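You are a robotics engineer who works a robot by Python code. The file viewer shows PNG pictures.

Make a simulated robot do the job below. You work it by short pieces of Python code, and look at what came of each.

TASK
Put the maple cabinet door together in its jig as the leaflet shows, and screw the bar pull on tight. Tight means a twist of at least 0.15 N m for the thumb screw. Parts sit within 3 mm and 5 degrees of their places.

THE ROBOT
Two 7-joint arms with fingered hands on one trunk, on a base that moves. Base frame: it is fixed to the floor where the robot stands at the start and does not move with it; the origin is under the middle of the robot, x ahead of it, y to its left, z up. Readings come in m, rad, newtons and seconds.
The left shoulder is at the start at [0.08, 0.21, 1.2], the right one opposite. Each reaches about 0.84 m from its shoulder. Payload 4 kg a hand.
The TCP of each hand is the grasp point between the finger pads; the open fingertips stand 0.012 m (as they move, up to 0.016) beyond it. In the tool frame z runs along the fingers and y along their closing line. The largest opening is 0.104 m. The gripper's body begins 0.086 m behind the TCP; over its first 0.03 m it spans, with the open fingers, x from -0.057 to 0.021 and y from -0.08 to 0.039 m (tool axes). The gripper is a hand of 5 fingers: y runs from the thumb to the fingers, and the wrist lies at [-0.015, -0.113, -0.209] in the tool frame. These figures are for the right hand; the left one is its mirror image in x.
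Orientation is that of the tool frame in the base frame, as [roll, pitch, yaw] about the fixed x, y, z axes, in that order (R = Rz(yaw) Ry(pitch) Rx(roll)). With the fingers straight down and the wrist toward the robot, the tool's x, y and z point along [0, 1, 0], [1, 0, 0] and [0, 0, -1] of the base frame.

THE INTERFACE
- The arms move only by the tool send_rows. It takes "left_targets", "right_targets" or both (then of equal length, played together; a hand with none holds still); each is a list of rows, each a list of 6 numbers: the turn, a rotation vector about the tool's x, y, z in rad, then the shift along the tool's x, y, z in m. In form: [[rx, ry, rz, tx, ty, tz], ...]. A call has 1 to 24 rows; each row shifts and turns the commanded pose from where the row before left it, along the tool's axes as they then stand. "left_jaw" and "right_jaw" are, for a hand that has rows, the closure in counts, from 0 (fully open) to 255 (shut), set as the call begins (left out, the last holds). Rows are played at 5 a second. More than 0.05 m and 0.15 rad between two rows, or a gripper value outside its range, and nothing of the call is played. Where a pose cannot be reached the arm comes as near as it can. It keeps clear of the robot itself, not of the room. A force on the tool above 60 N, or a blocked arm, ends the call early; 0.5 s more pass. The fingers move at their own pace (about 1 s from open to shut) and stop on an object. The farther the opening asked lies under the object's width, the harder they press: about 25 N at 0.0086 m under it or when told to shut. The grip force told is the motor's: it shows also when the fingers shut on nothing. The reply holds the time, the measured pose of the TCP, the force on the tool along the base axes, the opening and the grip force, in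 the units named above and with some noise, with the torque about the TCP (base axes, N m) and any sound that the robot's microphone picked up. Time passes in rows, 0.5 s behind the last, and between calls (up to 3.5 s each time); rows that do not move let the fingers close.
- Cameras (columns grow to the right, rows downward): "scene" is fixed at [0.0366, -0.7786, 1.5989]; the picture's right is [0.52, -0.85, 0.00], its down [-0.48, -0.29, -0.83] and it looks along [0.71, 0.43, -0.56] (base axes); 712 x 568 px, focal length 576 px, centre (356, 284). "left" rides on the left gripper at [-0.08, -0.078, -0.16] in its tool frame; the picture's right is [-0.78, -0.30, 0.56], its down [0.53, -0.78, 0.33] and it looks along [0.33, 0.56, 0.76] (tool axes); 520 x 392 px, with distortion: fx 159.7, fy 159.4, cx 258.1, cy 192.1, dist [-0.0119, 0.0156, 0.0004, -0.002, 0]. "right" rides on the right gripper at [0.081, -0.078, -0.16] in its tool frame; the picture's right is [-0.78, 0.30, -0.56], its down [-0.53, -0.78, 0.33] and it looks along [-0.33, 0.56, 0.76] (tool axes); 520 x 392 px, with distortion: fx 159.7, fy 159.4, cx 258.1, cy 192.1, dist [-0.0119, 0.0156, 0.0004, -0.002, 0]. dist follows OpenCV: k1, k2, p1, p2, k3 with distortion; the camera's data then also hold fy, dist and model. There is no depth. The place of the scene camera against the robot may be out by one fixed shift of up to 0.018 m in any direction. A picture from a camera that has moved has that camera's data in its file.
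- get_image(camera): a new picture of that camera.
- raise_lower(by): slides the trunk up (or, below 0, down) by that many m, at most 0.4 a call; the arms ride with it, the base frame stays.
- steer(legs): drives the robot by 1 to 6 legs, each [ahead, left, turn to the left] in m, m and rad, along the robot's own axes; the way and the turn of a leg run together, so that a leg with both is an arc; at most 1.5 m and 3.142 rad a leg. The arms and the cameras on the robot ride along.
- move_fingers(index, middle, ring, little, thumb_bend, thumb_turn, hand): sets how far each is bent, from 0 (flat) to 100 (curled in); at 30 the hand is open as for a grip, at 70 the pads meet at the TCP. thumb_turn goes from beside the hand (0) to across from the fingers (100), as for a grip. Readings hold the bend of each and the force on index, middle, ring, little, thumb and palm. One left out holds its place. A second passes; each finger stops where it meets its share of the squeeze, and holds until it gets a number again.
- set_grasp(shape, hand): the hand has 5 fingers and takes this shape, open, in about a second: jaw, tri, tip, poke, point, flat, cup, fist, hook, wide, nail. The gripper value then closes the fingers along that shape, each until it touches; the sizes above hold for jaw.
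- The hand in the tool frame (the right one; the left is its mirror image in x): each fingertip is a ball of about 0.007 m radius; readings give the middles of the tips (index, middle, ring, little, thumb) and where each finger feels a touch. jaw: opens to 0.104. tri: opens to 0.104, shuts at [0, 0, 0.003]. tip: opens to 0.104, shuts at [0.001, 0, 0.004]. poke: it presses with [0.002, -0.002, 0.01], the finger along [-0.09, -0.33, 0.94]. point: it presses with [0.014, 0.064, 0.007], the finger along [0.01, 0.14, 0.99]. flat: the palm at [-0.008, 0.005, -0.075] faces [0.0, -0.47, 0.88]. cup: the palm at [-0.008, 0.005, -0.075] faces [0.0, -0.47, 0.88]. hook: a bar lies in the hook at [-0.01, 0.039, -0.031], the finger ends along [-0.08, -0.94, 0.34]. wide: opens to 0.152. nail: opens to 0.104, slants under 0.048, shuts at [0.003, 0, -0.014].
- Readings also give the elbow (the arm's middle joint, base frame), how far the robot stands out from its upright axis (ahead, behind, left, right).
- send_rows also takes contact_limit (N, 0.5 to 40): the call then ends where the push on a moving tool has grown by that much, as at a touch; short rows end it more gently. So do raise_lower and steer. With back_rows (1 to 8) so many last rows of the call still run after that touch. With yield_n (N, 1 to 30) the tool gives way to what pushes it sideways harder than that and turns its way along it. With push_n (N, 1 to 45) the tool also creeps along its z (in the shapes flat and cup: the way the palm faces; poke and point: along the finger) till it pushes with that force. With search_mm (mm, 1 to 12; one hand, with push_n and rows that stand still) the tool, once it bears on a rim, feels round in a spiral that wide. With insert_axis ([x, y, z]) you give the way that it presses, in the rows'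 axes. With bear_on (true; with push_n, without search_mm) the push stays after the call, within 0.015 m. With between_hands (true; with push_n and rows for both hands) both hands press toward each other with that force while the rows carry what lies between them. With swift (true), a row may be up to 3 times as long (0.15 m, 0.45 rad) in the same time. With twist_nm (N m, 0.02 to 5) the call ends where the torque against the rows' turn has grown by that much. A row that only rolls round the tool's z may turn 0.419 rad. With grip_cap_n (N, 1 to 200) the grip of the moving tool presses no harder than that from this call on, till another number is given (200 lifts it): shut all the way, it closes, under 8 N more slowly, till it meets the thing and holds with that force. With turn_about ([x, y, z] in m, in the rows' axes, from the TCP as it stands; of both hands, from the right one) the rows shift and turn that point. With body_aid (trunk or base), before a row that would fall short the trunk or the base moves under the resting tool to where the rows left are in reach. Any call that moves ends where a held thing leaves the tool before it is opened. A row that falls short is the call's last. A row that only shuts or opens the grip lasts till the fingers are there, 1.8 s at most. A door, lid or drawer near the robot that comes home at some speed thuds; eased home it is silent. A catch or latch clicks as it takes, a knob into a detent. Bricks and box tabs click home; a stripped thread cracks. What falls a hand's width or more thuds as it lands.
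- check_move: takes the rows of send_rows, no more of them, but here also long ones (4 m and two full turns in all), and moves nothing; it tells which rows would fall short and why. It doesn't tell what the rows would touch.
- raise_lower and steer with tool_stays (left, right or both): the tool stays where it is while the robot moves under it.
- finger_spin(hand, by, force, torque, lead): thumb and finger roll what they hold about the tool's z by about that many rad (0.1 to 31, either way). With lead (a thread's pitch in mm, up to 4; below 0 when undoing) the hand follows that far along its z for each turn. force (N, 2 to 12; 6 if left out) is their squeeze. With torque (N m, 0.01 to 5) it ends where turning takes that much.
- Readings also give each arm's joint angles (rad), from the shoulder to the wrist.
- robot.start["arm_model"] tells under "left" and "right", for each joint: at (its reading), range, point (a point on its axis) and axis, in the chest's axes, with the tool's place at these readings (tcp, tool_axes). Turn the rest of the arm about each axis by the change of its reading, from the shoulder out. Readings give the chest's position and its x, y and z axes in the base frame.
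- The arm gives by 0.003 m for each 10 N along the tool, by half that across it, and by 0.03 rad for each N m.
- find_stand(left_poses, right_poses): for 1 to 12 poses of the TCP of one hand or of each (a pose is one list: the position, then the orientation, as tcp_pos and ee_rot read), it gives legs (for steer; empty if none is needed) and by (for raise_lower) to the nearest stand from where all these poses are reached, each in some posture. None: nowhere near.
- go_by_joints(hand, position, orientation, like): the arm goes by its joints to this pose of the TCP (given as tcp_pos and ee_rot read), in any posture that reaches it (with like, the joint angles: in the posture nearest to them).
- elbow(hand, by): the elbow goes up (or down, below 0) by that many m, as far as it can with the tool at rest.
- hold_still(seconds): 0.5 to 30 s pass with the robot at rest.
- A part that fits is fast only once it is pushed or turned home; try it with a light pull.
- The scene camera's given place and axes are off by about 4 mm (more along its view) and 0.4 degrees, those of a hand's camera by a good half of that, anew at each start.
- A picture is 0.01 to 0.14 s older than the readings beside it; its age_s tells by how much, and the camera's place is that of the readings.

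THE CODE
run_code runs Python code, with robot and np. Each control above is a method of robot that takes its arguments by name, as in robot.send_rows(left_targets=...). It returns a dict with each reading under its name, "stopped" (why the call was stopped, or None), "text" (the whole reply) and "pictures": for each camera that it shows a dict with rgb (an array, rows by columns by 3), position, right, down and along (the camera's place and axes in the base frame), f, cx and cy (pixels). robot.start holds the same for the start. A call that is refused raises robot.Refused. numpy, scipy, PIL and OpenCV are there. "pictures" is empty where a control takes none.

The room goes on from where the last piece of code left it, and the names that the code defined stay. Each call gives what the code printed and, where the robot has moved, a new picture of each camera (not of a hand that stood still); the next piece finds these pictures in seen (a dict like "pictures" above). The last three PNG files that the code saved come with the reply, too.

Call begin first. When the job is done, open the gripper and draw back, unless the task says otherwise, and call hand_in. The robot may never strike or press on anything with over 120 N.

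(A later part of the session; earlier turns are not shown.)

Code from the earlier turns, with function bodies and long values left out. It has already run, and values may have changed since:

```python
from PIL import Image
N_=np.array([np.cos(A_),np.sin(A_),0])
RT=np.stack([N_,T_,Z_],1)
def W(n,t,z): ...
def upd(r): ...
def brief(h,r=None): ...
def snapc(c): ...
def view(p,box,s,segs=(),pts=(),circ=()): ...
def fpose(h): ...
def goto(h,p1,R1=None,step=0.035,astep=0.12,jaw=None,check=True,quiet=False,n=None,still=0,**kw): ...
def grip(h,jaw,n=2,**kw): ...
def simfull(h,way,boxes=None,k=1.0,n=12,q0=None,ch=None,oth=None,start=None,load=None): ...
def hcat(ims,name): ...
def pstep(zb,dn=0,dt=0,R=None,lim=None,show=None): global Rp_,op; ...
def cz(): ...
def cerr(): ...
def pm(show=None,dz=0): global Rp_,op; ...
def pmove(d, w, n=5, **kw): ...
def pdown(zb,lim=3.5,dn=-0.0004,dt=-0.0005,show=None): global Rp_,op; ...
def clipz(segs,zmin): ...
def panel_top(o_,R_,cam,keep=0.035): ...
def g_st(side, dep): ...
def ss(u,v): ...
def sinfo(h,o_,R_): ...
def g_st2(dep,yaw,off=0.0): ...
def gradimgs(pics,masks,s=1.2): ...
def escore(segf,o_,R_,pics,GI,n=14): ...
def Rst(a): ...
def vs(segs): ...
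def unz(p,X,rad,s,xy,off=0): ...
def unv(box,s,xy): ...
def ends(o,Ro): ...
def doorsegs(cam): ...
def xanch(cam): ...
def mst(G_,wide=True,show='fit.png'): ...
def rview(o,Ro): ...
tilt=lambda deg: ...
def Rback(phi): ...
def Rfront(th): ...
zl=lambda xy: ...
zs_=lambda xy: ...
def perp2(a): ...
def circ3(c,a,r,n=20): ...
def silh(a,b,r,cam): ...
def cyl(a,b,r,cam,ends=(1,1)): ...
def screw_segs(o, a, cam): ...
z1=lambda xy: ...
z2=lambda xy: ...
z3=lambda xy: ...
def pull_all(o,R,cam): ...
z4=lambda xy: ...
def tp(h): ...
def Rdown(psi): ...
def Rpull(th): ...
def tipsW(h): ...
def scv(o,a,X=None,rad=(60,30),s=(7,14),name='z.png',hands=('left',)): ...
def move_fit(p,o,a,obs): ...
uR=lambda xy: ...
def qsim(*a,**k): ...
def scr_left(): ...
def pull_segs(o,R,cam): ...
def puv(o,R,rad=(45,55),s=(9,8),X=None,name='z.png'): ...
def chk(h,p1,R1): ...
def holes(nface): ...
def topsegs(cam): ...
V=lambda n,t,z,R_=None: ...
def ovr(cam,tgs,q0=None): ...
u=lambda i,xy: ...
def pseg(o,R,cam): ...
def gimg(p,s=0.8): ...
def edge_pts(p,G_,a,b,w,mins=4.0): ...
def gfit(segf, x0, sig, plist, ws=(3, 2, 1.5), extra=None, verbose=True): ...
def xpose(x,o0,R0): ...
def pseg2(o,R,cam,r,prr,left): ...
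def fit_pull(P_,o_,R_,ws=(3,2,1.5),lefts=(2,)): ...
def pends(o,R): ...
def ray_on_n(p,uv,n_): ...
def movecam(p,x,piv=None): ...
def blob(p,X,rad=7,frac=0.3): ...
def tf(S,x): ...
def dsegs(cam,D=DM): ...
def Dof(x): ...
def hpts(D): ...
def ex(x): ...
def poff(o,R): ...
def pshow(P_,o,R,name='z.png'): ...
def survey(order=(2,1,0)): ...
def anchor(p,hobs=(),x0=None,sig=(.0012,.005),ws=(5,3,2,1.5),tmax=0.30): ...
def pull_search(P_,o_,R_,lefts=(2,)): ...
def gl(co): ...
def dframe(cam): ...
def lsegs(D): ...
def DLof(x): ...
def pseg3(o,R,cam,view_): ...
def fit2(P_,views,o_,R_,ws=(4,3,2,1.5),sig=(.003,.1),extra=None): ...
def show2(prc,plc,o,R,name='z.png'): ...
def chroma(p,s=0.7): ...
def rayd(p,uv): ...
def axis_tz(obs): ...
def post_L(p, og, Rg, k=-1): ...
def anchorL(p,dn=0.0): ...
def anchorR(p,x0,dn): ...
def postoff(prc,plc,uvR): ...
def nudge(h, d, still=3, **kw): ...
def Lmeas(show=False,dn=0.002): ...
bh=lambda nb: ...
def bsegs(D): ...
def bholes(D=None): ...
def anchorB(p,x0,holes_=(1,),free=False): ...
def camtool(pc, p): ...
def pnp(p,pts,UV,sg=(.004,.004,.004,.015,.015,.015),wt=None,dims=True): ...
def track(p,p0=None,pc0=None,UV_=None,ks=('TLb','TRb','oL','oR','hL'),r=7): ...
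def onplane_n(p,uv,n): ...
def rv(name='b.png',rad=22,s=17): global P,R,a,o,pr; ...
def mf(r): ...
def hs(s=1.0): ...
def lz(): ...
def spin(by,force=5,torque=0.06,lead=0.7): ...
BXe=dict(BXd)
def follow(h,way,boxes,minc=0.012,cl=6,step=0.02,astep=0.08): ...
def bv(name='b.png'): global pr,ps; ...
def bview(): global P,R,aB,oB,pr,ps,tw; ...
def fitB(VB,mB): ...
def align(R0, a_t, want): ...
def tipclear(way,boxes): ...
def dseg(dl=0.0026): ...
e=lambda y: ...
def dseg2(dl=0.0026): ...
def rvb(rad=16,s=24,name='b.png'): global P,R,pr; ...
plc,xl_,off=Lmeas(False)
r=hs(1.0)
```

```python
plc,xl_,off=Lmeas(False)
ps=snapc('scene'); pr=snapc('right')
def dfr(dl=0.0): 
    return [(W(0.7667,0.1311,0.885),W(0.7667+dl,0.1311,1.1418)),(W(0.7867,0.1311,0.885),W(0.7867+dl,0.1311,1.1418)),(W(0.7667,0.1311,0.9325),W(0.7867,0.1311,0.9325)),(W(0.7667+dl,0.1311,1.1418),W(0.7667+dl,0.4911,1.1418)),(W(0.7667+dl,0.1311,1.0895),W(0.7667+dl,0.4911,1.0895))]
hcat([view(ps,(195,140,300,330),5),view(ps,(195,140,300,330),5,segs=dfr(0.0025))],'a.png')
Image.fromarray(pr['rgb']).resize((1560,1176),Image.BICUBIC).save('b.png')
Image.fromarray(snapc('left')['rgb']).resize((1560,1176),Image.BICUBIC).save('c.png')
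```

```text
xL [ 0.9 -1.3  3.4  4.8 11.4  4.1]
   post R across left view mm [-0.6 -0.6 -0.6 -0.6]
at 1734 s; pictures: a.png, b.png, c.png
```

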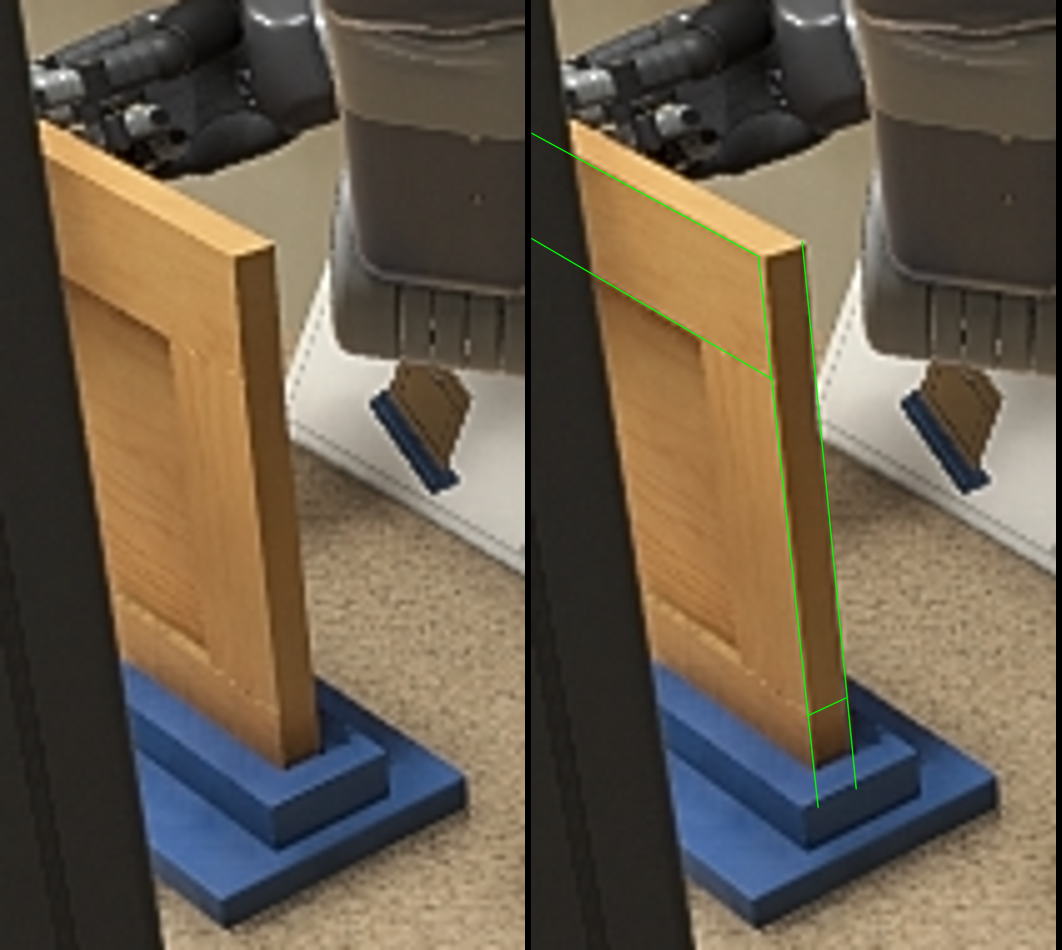

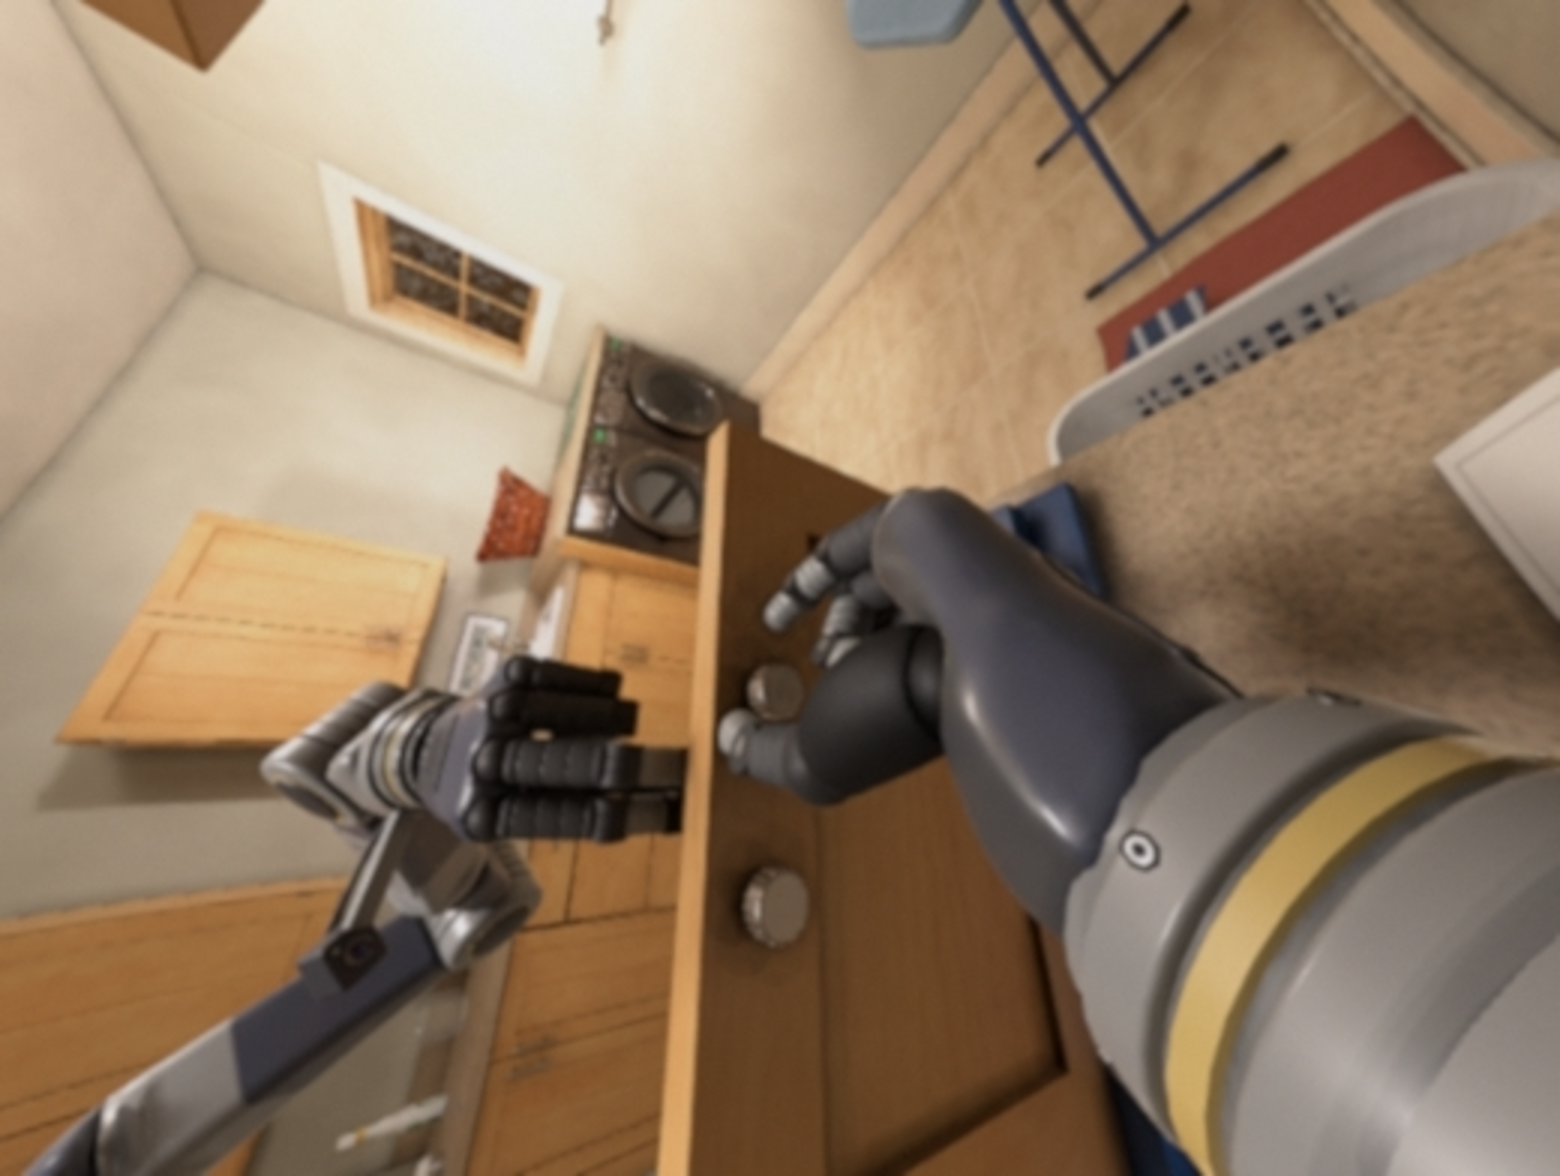

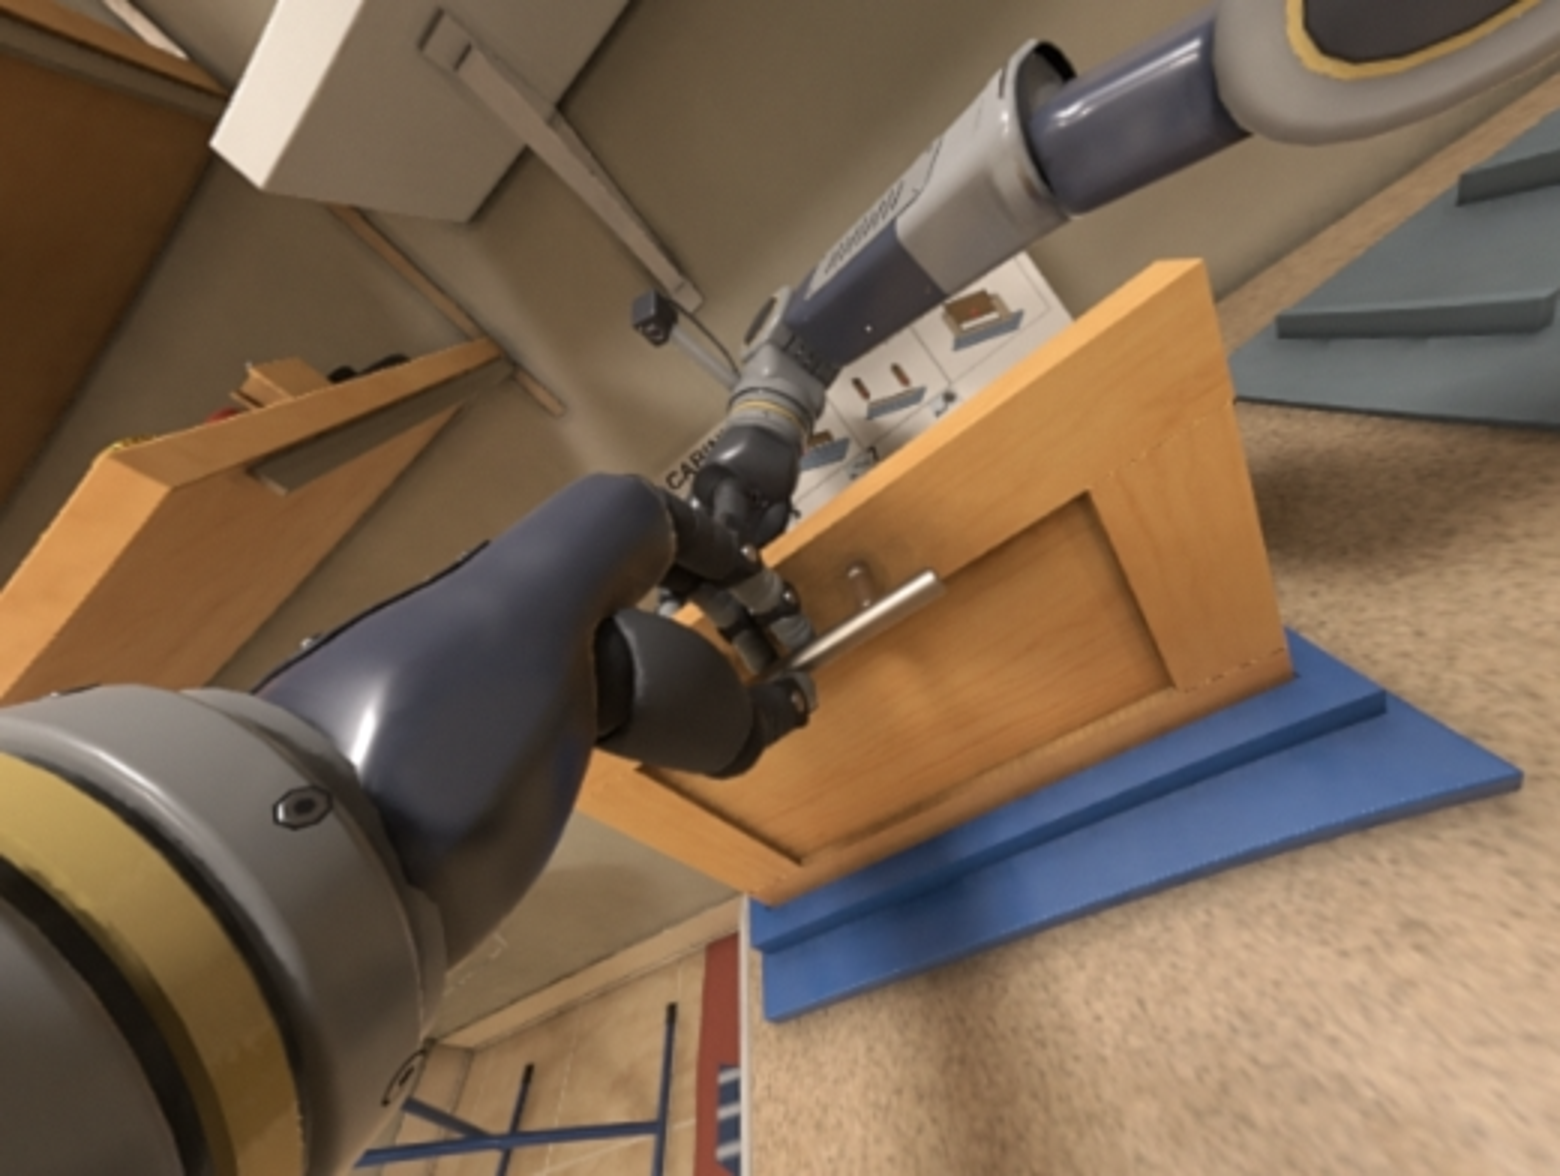

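```python
nudge('right',[0.022,0,0],still=1,step=0.004,contact_limit=3)
HB=W(0.8064,0.3490,1.1182)
BXf=dict(BXe); [BXf.pop(k) for k in('door','lrail','rrail','headA','pullpos')]
out=simfull('right',[(HB+N_*0.025,Rback(55)),(HB,Rback(55)),(HB,Rback(35)),(HB,Rback(15)),(HB,Rback(0))],boxes=BXf)
goto('right',HB+N_*0.025,Rback(55),step=0.005,astep=0.06,contact_limit=3,still=1)
r=upd(robot.set_grasp(shape='tri',hand='right')); brief('right')
r=grip('right',160,4,grip_cap_n=6)
rv()
```

```text
right T [0.8328 0.3536 1.1266] z [-1.     0.003  0.005] y [ 0.001  0.933 -0.36 ] F [-0.  -0.7 -0.1] M [0.01 0.   0.03] op 0.0394 gf 0.0 | stop: None
  sim [ 0.34  0.92  0.05  0.58  0.98 -1.82  0.62] clear (0.02, 'leaf12') other 0.019 err 0.0000 jm 0.19
  sim [ 0.29  0.84  0.06  0.71  0.99 -1.82  0.69] clear (0.046, 'leaf13') other 0.007 err 0.0000 jm 0.19
  sim [ 0.3   0.76  0.13  0.75  1.11 -1.74  0.38] clear (0.049, 'leaf12') other -0.006 err 0.0001 jm 0.19
  sim [ 0.29  0.73  0.2   0.68  1.25 -1.7   0.02] clear (0.032, 'leaf11') other -0.007 err 0.0001 jm 0.28
  sim [ 0.29  0.76  0.25  0.54  1.35 -1.71 -0.29] clear (0.019, 'leaf10') other 0.001 err 0.0001 jm 0.30
right T [0.831  0.3502 1.118 ] z [-1.     0.002 -0.003] y [ 0.003  0.571 -0.821] F [ 0.3 -0.6  1. ] M [0.04 0.02 0.04] op 0.0394 gf 0.1 | stop: None
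right T [0.8312 0.3504 1.118 ] z [-1.    -0.001 -0.002] y [ 0.001  0.573 -0.82 ] F [ 0.7  1.  -0.1] M [-0.   -0.02  0.02] op 0.0969 gf 0.1 | stop: None
right T [0.8306 0.3501 1.1197] z [-1.     0.001 -0.003] y [ 0.003  0.573 -0.82 ] F [ 0.1 -0.8 -0.3] M [ 0.   -0.01  0.01] op 0.0401 gf 0.0 | stop: None
  > left_mean force (n t z) [-0.22  0.31 -1.17]
  fingers [0.0, 0.1, 0.1, 0.0, 0.0, 0.0] bend [56.0, 55.0, 95.0, 96.0, 54.0, 100.0] tips [[8.0, 25.5, 3.7], [-9.2, 26.6, 2.8], [-25.1, -7.0, -55.3], [-35.7, -8.8, -62.1], [-0.3, -27.6, 2.6]]
at 1742 s; pictures: scene, right, b.png
```

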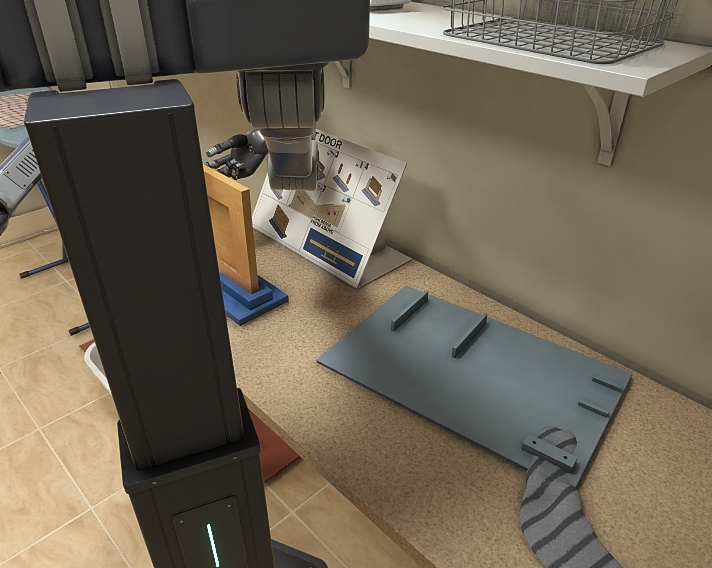

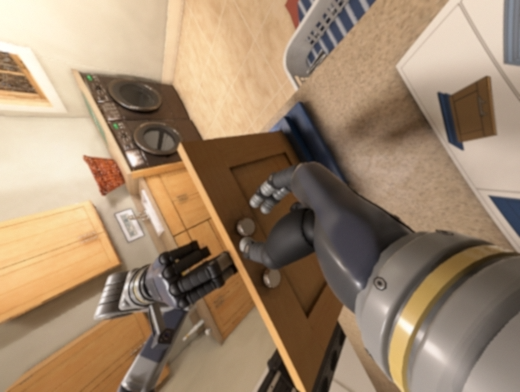

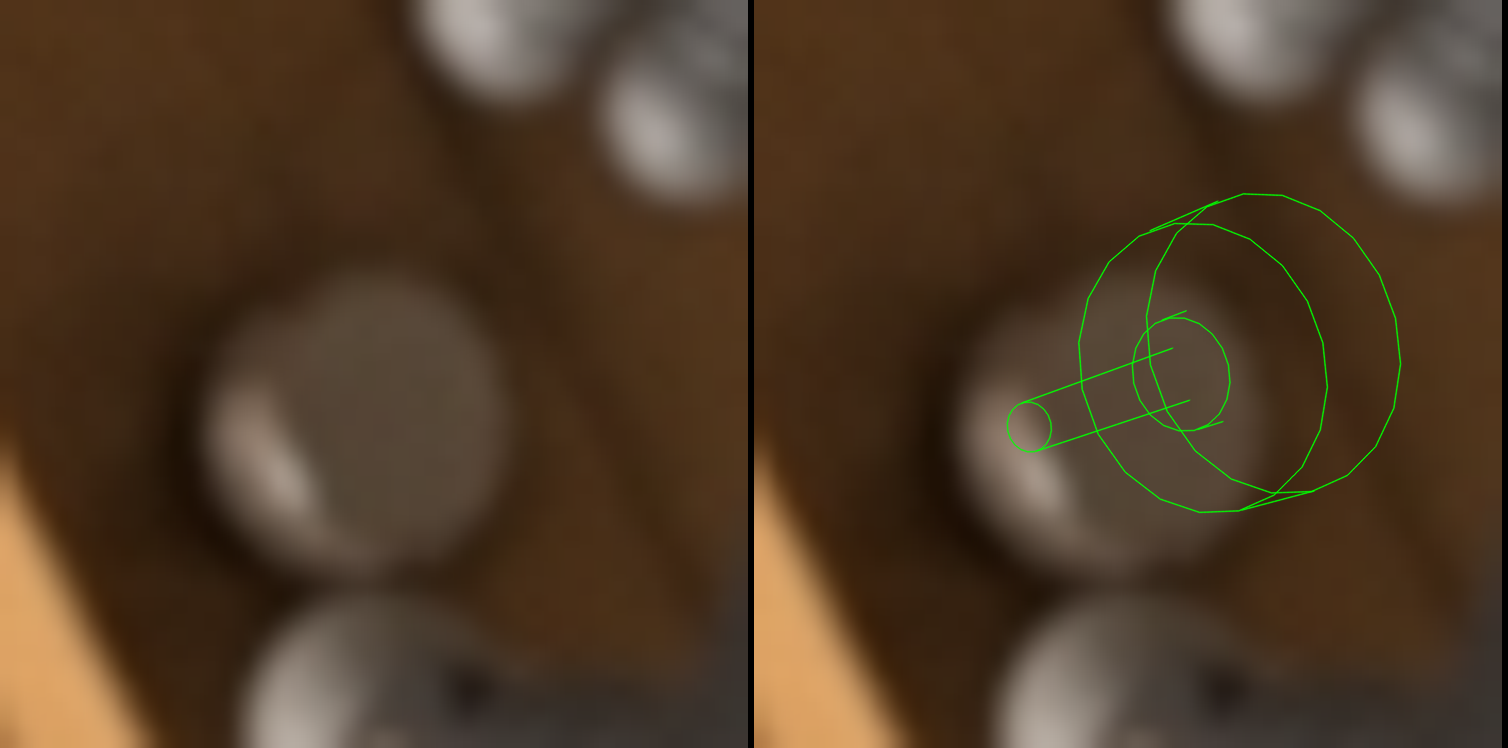

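```python
RB55=Rback(55)
goto('right',HB-RB55@np.array([0,0.0008,-0.0005]),RB55,step=0.002,astep=0.06,contact_limit=1.5,still=2)
r=hs(1.0); rv()
```

```text
right T [0.8065 0.3472 1.1176] z [-1.     0.002 -0.002] y [ 0.003  0.573 -0.82 ] F [-0.2  0.8  0.3] M [ 0.01 -0.01  0.  ] op 0.0401 gf 0.0 | stop: None
  > left_mean force (n t z) [-0.23  0.99 -1.08]
   hold: L [-0.01  0.39 -1.09] R [ 0.15 -0.13  0.02] Rn 0.8067 ff 0.0 0.0 Lff [6.9, 4.4, 11.8]
at 1746 s; pictures: scene, right, b.png
```

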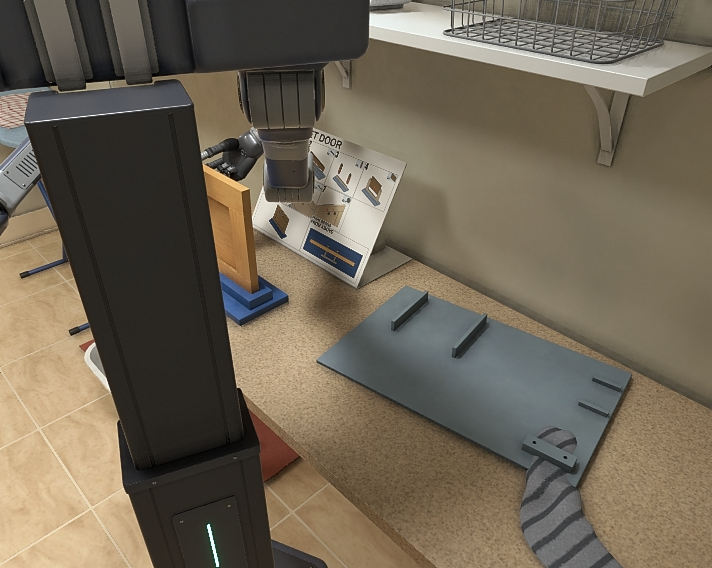

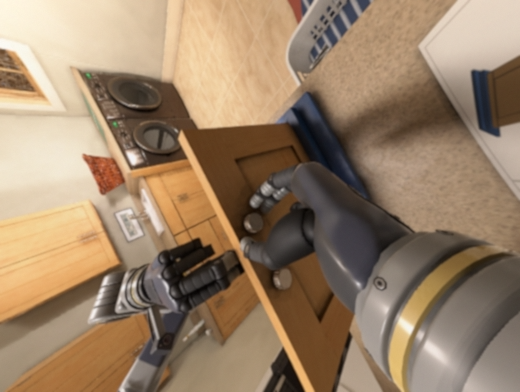

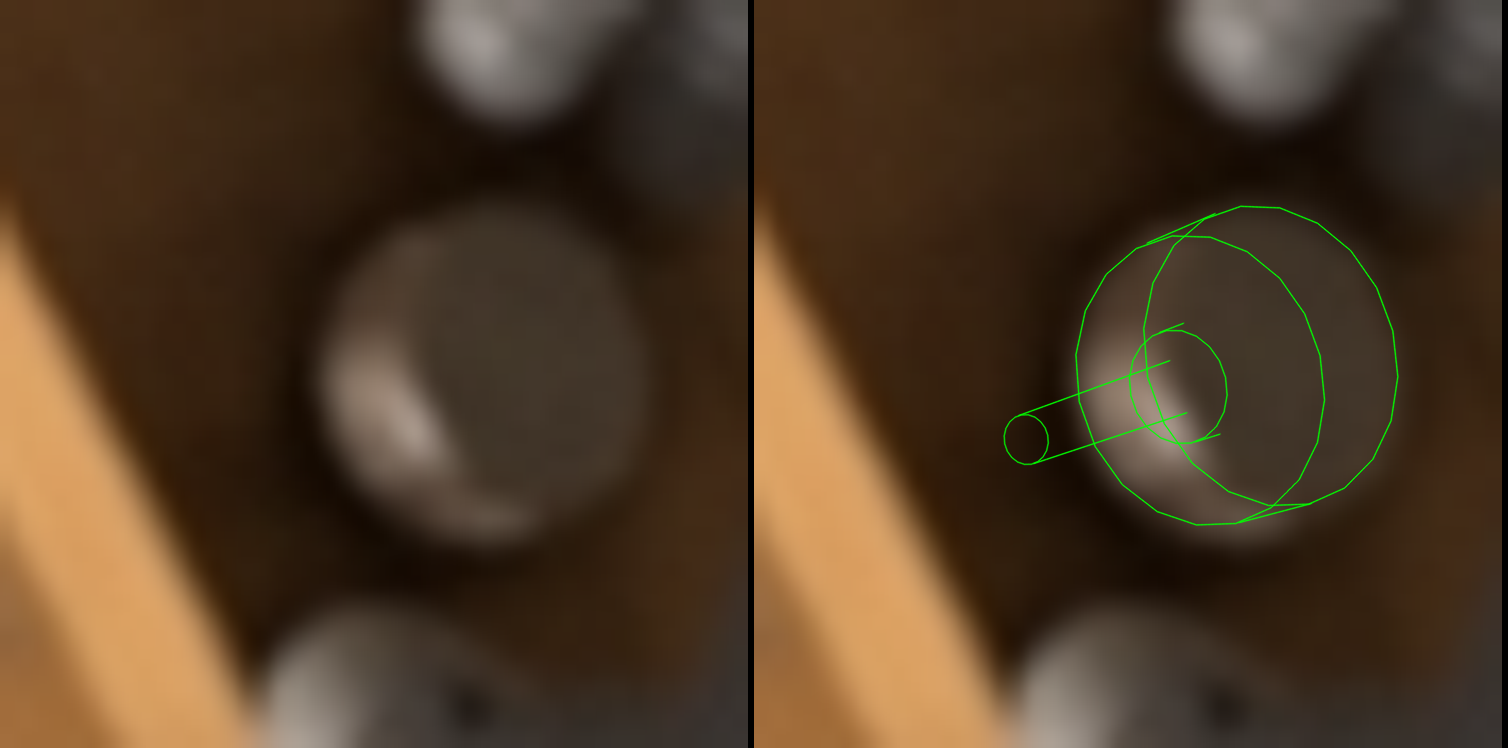

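```python
tot=0
for k in range(7):
    r=nudge('right',[-0.0008,0,0],still=1,contact_limit=1.5,step=0.0004); tot+=0.0008
    ff=r['right_finger forces']; print('   ',round(tot,4),ff)
    if r['stopped'] or max(ff[0],ff[1],ff[4])>0.35: break
r=hs(1.0); print(r.get('right_touch'))
r=nudge('right',[0.0018,0,0],still=2,step=0.0006)
r=grip('right',255,5,grip_cap_n=10)
r=hs(1.5); print(r.get('right_touch'), r['right_finger forces']); rv()
```

```text
right T [0.8045 0.3492 1.1191] z [-1.     0.002 -0.002] y [ 0.003  0.573 -0.82 ] F [-0.4 -0.6 -0.3] M [-0.01 -0.01  0.02] op 0.0401 gf 0.1 | stop: None
    0.0008 [0.1, 0.0, 0.1, 0.0, 0.0, 0.1]
right T [0.8059 0.3481 1.1183] z [-1.     0.001 -0.003] y [ 0.003  0.573 -0.82 ] F [-0.2 -0.3 -0.9] M [-0.    0.01  0.  ] op 0.0401 gf 0.1 | stop: None
    0.0016 [0.0, 0.1, 0.0, 0.0, 0.0, 0.1]
right T [0.8056 0.3477 1.1184] z [-1.     0.    -0.002] y [ 0.002  0.572 -0.82 ] F [-0.   0.1  0.3] M [ 0.04 -0.01  0.01] op 0.0401 gf 0.1 | stop: None
    0.0024 [0.0, 0.0, 0.0, 0.1, 0.0, 0.0]
right T [0.8025 0.3482 1.1192] z [-1.     0.    -0.002] y [ 0.002  0.572 -0.82 ] F [ 0.  -0.4  0.2] M [-0.01 -0.01  0.  ] op 0.0401 gf 0.0 | stop: None
    0.0032 [0.1, 0.1, 0.1, 0.1, 0.0, 0.0]
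right T [0.8021 0.3479 1.1193] z [-1.     0.002 -0.003] y [ 0.003  0.573 -0.82 ] F [ 0.7 -0.3  0. ] M [-0.06 -0.02 -0.01] op 0.0401 gf 0.0 | stop: None
    0.004 [0.1, 0.0, 0.0, 0.0, 0.0, 0.1]
right T [0.8005 0.3471 1.1196] z [-1.    -0.    -0.003] y [ 0.002  0.575 -0.818] F [-0.3 -0.2  0.7] M [0.04 0.02 0.  ] op 0.0401 gf 0.2 | stop: None
    0.0048 [0.0, 0.0, 0.0, 0.0, 0.0, 0.1]
right T [0.8008 0.3481 1.1185] z [-1.     0.002 -0.003] y [ 0.003  0.573 -0.82 ] F [0.7 0.2 0.4] M [0.   0.02 0.07] op 0.0401 gf 0.0 | stop: None
    0.0056 [0.1, 0.0, 0.2, 0.1, 0.5, 0.0]
   hold: L [-0.77  0.48 -1.29] R [ 0.76 -0.11 -0.08] Rn 0.8011 ff 0.1 1.2 Lff [6.7, 4.2, 12.7]
[None, None, None, None, [-0.0028, -0.0293, 0.0118]]
right T [0.8019 0.3483 1.1198] z [-1.    -0.001  0.001] y [-0.001  0.572 -0.82 ] F [ 0.6  0.2 -0.2] M [ 0.01 -0.02 -0.03] op 0.0408 gf 0.1 | stop: None
  > left_mean force (n t z) [-0.13  0.7  -1.11]
right T [0.8024 0.3483 1.12  ] z [-1.    -0.002 -0.   ] y [-0.001  0.572 -0.82 ] F [-0.4 -0.  -0.3] M [ 0.   -0.01  0.02] op 0.0176 gf 8.3 | stop: None
  > left_mean force (n t z) [ 0.01  0.41 -1.17]
  fingers [3.8, 3.4, 0.0, 0.1, 6.4, 0.1] bend [64.0, 63.0, 100.0, 100.0, 64.0, 100.0] tips [[9.1, 13.7, 4.0], [-9.4, 17.8, 2.3], [-25.1, -6.0, -65.1], [-37.1, -5.5, -70.2], [-0.2, -13.5, 1.9]]
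   hold: L [ 0.67  0.35 -1.14] R [-0.55  0.81  0.18] Rn 0.8023 ff 3.7 6.4 Lff [6.4, 5.4, 11.8]
[[0.006, 0.0105, 0.004], [-0.0055, 0.012, 0.0039], None, None, [-0.0015, -0.0089, 0.0024]] [3.7, 3.6, 0.1, 0.0, 6.4, 0.0]
at 1759 s; pictures: scene, right, b.png
```

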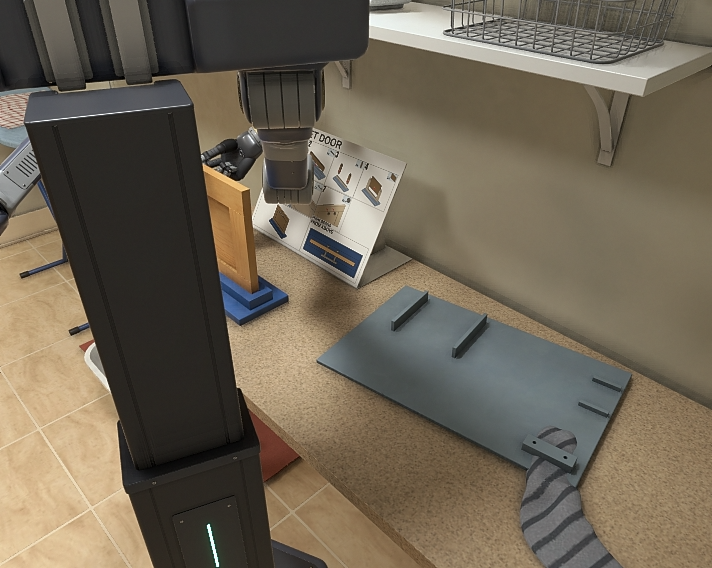

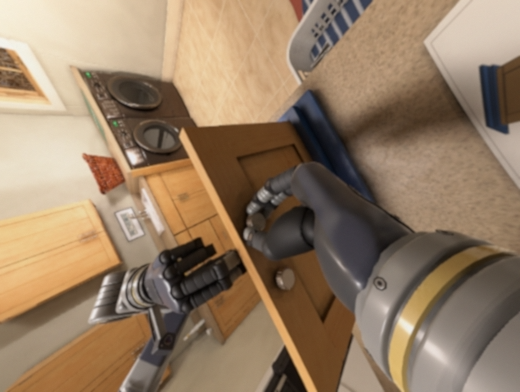

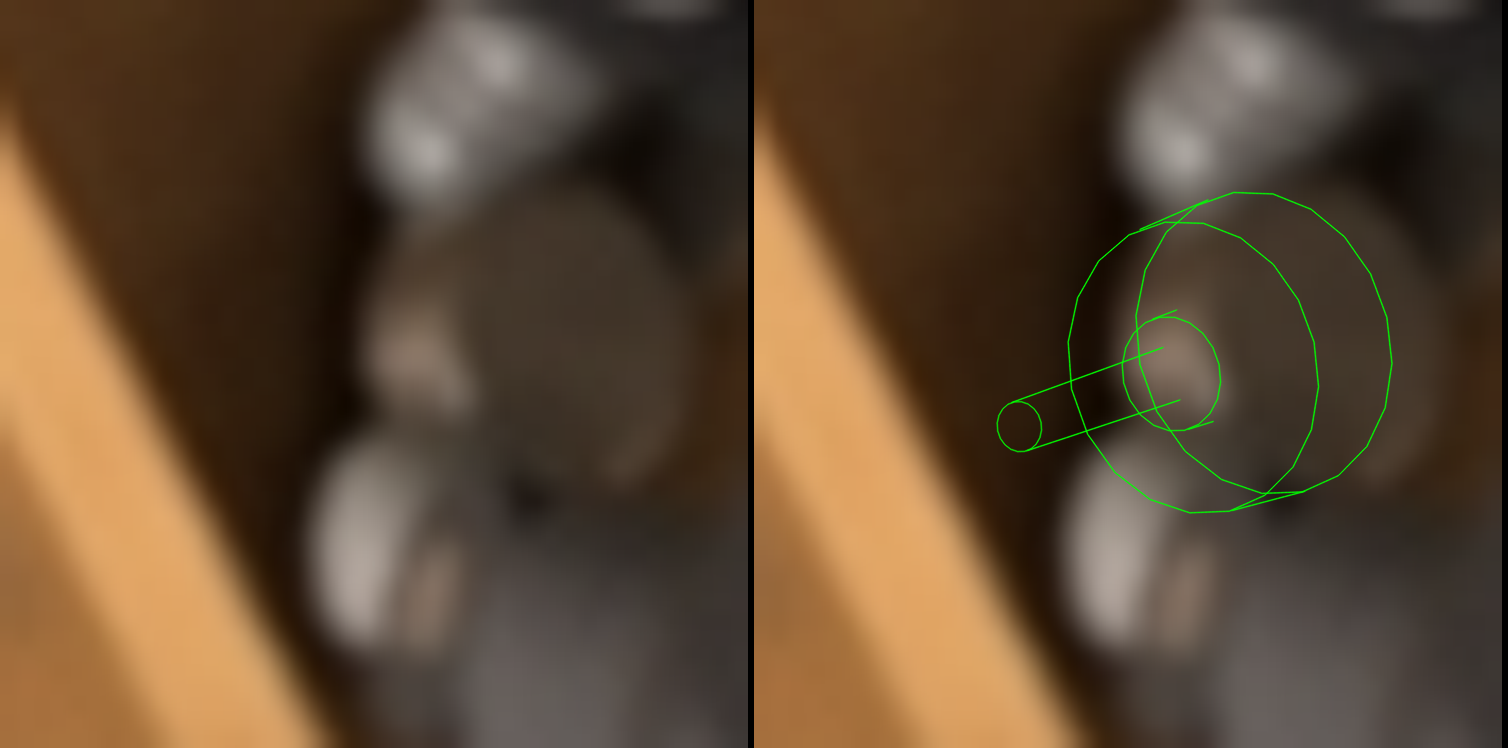

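```python
def hs2(s=1.0,n=1):
    out=[]
    for i in range(n):
        r=upd(robot.hold_still(seconds=s)); m=mf(r); out.append((r['left_torque'],r['right_torque']))
    Ml=RT.T@np.mean([o_[0] for o_ in out],0); Mr=RT.T@np.mean([o_[1] for o_ in out],0)
    print('   hold: L',m.get('left'),'R',m.get('right'),'ML',np.round(Ml,3),'MR',np.round(Mr,3),'ff',r['right_finger forces'],'touch',[None if t_ is None else np.round(np.array(t_)*1000,1).tolist() for t_ in (r.get('right_touch') or [])]); return r
r=grip('right',255,4,grip_cap_n=18); r=hs2(0.5,3)
r=grip('right',255,4,grip_cap_n=26); r=hs2(0.5,4)
print([k for k in r.keys() if 'mean' in k]); rv()
```

```text
right T [0.8023 0.3483 1.1202] z [-1.    -0.001  0.001] y [-0.001  0.572 -0.82 ] F [-0.2  0.6  0.5] M [0.03 0.01 0.01] op 0.016 gf 14.5 | stop: None
  > left_mean force (n t z) [ 0.6   0.13 -1.32]
  > right_mean force (n t z) [-0.39  0.38  0.66]
  fingers [6.2, 6.0, 0.1, 0.0, 11.9, 0.0] bend [65.0, 63.0, 100.0, 100.0, 64.0, 100.0] tips [[9.1, 13.7, 4.0], [-9.5, 16.0, 2.8], [-25.3, -4.8, -65.5], [-37.7, -6.1, -71.1], [1.4, -13.0, 1.8]]
   hold: L [ 0.06 -0.72 -0.73] R [-0.02  1.27  0.6 ] ML [ 0.012 -0.007 -0.01 ] MR [ 0.033 -0.019 -0.033] ff [6.6, 6.0, 0.1, 0.0, 11.7, 0.1] touch [[5.7, 11.4, 4.3], [-7.2, 12.3, 3.0], None, None, [-0.8, -7.7, 2.0]]
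right T [0.8021 0.3489 1.1192] z [-1.    -0.001  0.001] y [-0.001  0.572 -0.82 ] F [-0.2  2.2  2.3] M [-0.   -0.02  0.  ] op 0.0134 gf 24.8 | stop: None
  > left_mean force (n t z) [ 0.22 -0.95 -1.06]
  > right_mean force (n t z) [-0.15  1.66  1.06]
  fingers [13.0, 13.1, 0.0, 0.1, 21.8, 0.0] bend [65.0, 63.0, 100.0, 100.0, 65.0, 100.0] tips [[8.7, 12.7, 3.4], [-9.5, 16.0, 2.8], [-25.3, -4.8, -65.5], [-37.7, -6.1, -71.1], [-0.1, -12.8, 1.4]]
   hold: L [ 0.16 -1.28 -1.08] R [0.4  2.67 1.43] ML [-0.01   0.01  -0.002] MR [-0.001 -0.005 -0.025] ff [13.1, 13.4, 0.1, 0.0, 22.1, 0.1] touch [[5.7, 10.6, 3.2], [-7.0, 13.1, 2.5], None, None, [-0.8, -7.9, 2.6]]
['left_mean force', 'right_mean force']
at 1764 s; pictures: scene, right, b.png
```

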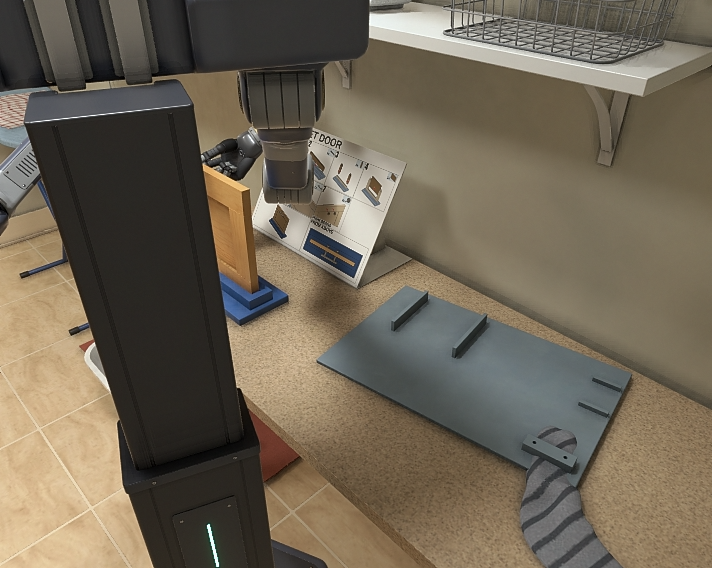

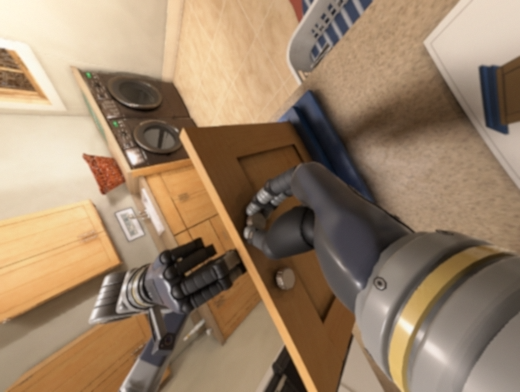

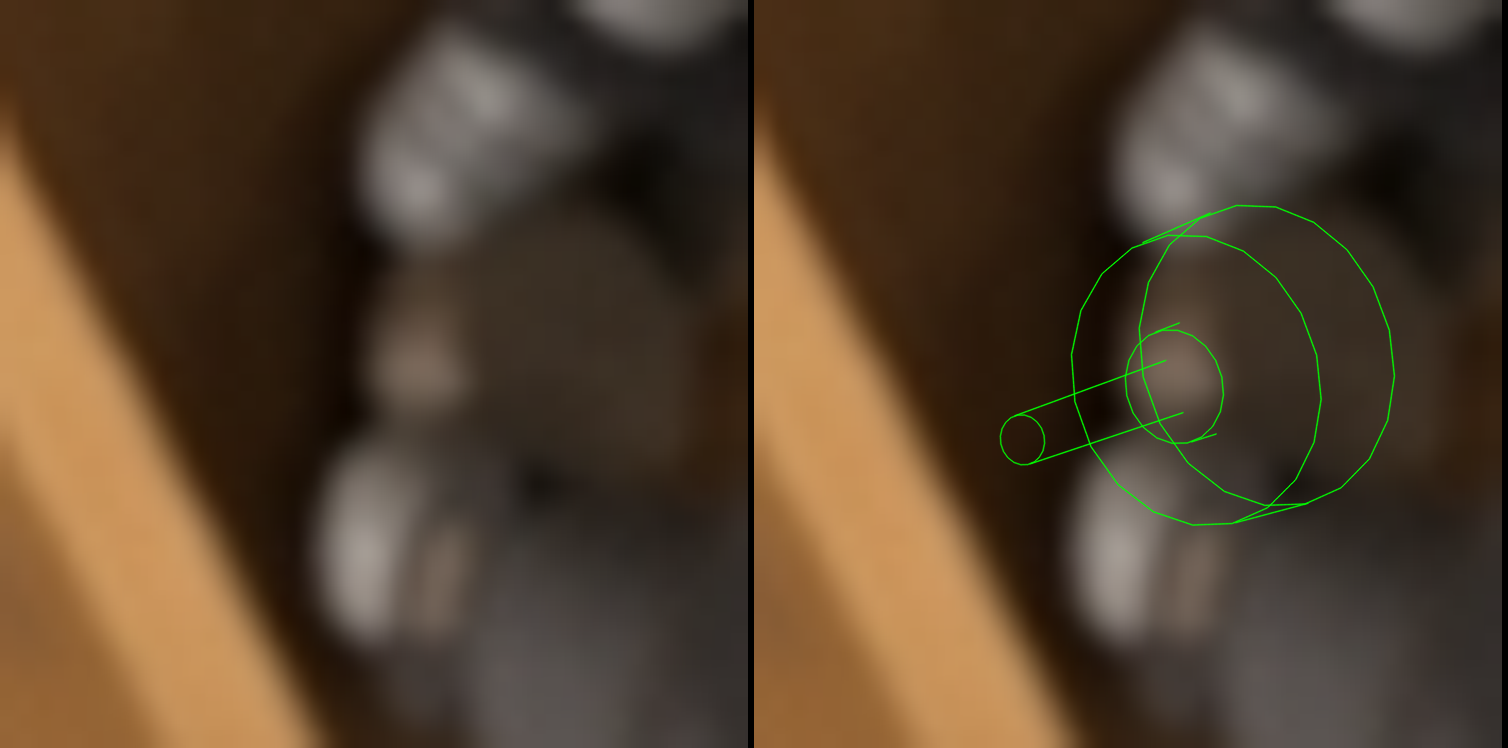

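```python
nudge('right',[0,0.0009,0.0005],still=1); r=hs2(0.5,2)
def twist(ang,ctr=(-0.001,0.0024,0.0),lim=0.3,st=0.025):
    n=max(1,int(np.ceil(abs(ang)/st)))
    r=upd(robot.send_rows(right_targets=[[0,0,ang/n,0,0,0]]*n,turn_about=list(ctr),twist_nm=lim))
    if r['stopped']: print('   stop:',r['stopped'])
    for l in r['text'].split('\n'):
        if 'sound' in l or 'heard' in l: print('   ',l)
    return r
def torq(n=4):
    Ms=[];Fs=[];Fl=[]
    for i in range(n):
        r=upd(robot.hold_still(seconds=0.5)); Ms.append(RT.T@np.array(r['right_torque'])); m=mf(r); Fs.append(m['right']); Fl.append(m['left'])
    y=RT.T@fpose('right')[1][:,1]; phi=np.degrees(np.arctan2(-y[2],y[1]))
    print('   phi %.1f  Mn %.3f (sd %.3f) M'%(phi,np.mean(Ms,0)[0],np.std(Ms,0)[0]),np.round(np.mean(Ms,0)[1:],3),'FR',np.round(np.mean(Fs,0),1),'FL',np.round(np.mean(Fl,0),1),'ff',[r['right_finger forces'][i] for i in(0,1,4)],'touch',[None if t_ is None else np.round(np.array(t_)*1000,1).tolist() for t_ in [(r.get('right_touch') or [None]*5)[i] for i in (0,1,4)]])
    return np.mean(Ms,0)[0],np.mean(Fs,0)
for k in range(4):
    r=twist(0.06,lim=0.2); m,F=torq()
    if m>0.2 or r['stopped'] or np.linalg.norm(F)>5: break
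rv()
```

```text
right T [0.8022 0.3492 1.1193] z [-1.    -0.002 -0.   ] y [-0.001  0.571 -0.821] F [0.  1.  1.6] M [-0.02 -0.03 -0.02] op 0.0132 gf 25.0 | stop: None
   hold: L [ 0.33 -0.65 -1.13] R [-0.47  0.53  0.54] ML [ 0.001 -0.005 -0.02 ] MR [ 0.012  0.014 -0.03 ] ff [11.4, 13.2, 0.0, 0.0, 21.8, 0.0] touch [[4.9, 10.2, 3.6], [-6.3, 13.1, 3.0], None, None, [-0.1, -8.5, 3.3]]
   phi 58.2  Mn 0.036 (sd 0.040) M [0.041 0.01 ] FR [0.1 0.9 2.6] FL [-0.   0.1 -1.2] ff [12.0, 13.0, 23.0] touch [[4.4, 10.3, 4.3], [-7.6, 13.0, 2.9], [-1.2, -7.9, 3.1]]
   phi 61.8  Mn 0.079 (sd 0.025) M [0.003 0.008] FR [0.6 1.  0.6] FL [-0.7  0.1 -1.1] ff [15.2, 17.3, 23.5] touch [[6.0, 10.0, 4.5], [-6.1, 13.0, 3.6], [-1.4, -7.8, 2.5]]
   phi 65.4  Mn 0.109 (sd 0.022) M [-0.01  -0.032] FR [ 0.3 -0.1 -0. ] FL [-0.3  0.3 -1.2] ff [10.6, 10.2, 20.0] touch [[6.2, 10.7, 4.0], [-9.1, 11.3, 1.2], [1.7, -7.5, 1.4]]
   phi 68.7  Mn 0.080 (sd 0.047) M [ 0.032 -0.023] FR [-0.2  0.6  2.6] FL [ 0.4  0.1 -1.1] ff [14.2, 19.0, 24.4] touch [[4.8, 9.9, 3.6], [-6.7, 11.4, 3.4], [1.7, -7.8, 2.8]]
at 1777 s; pictures: scene, right, b.png
```

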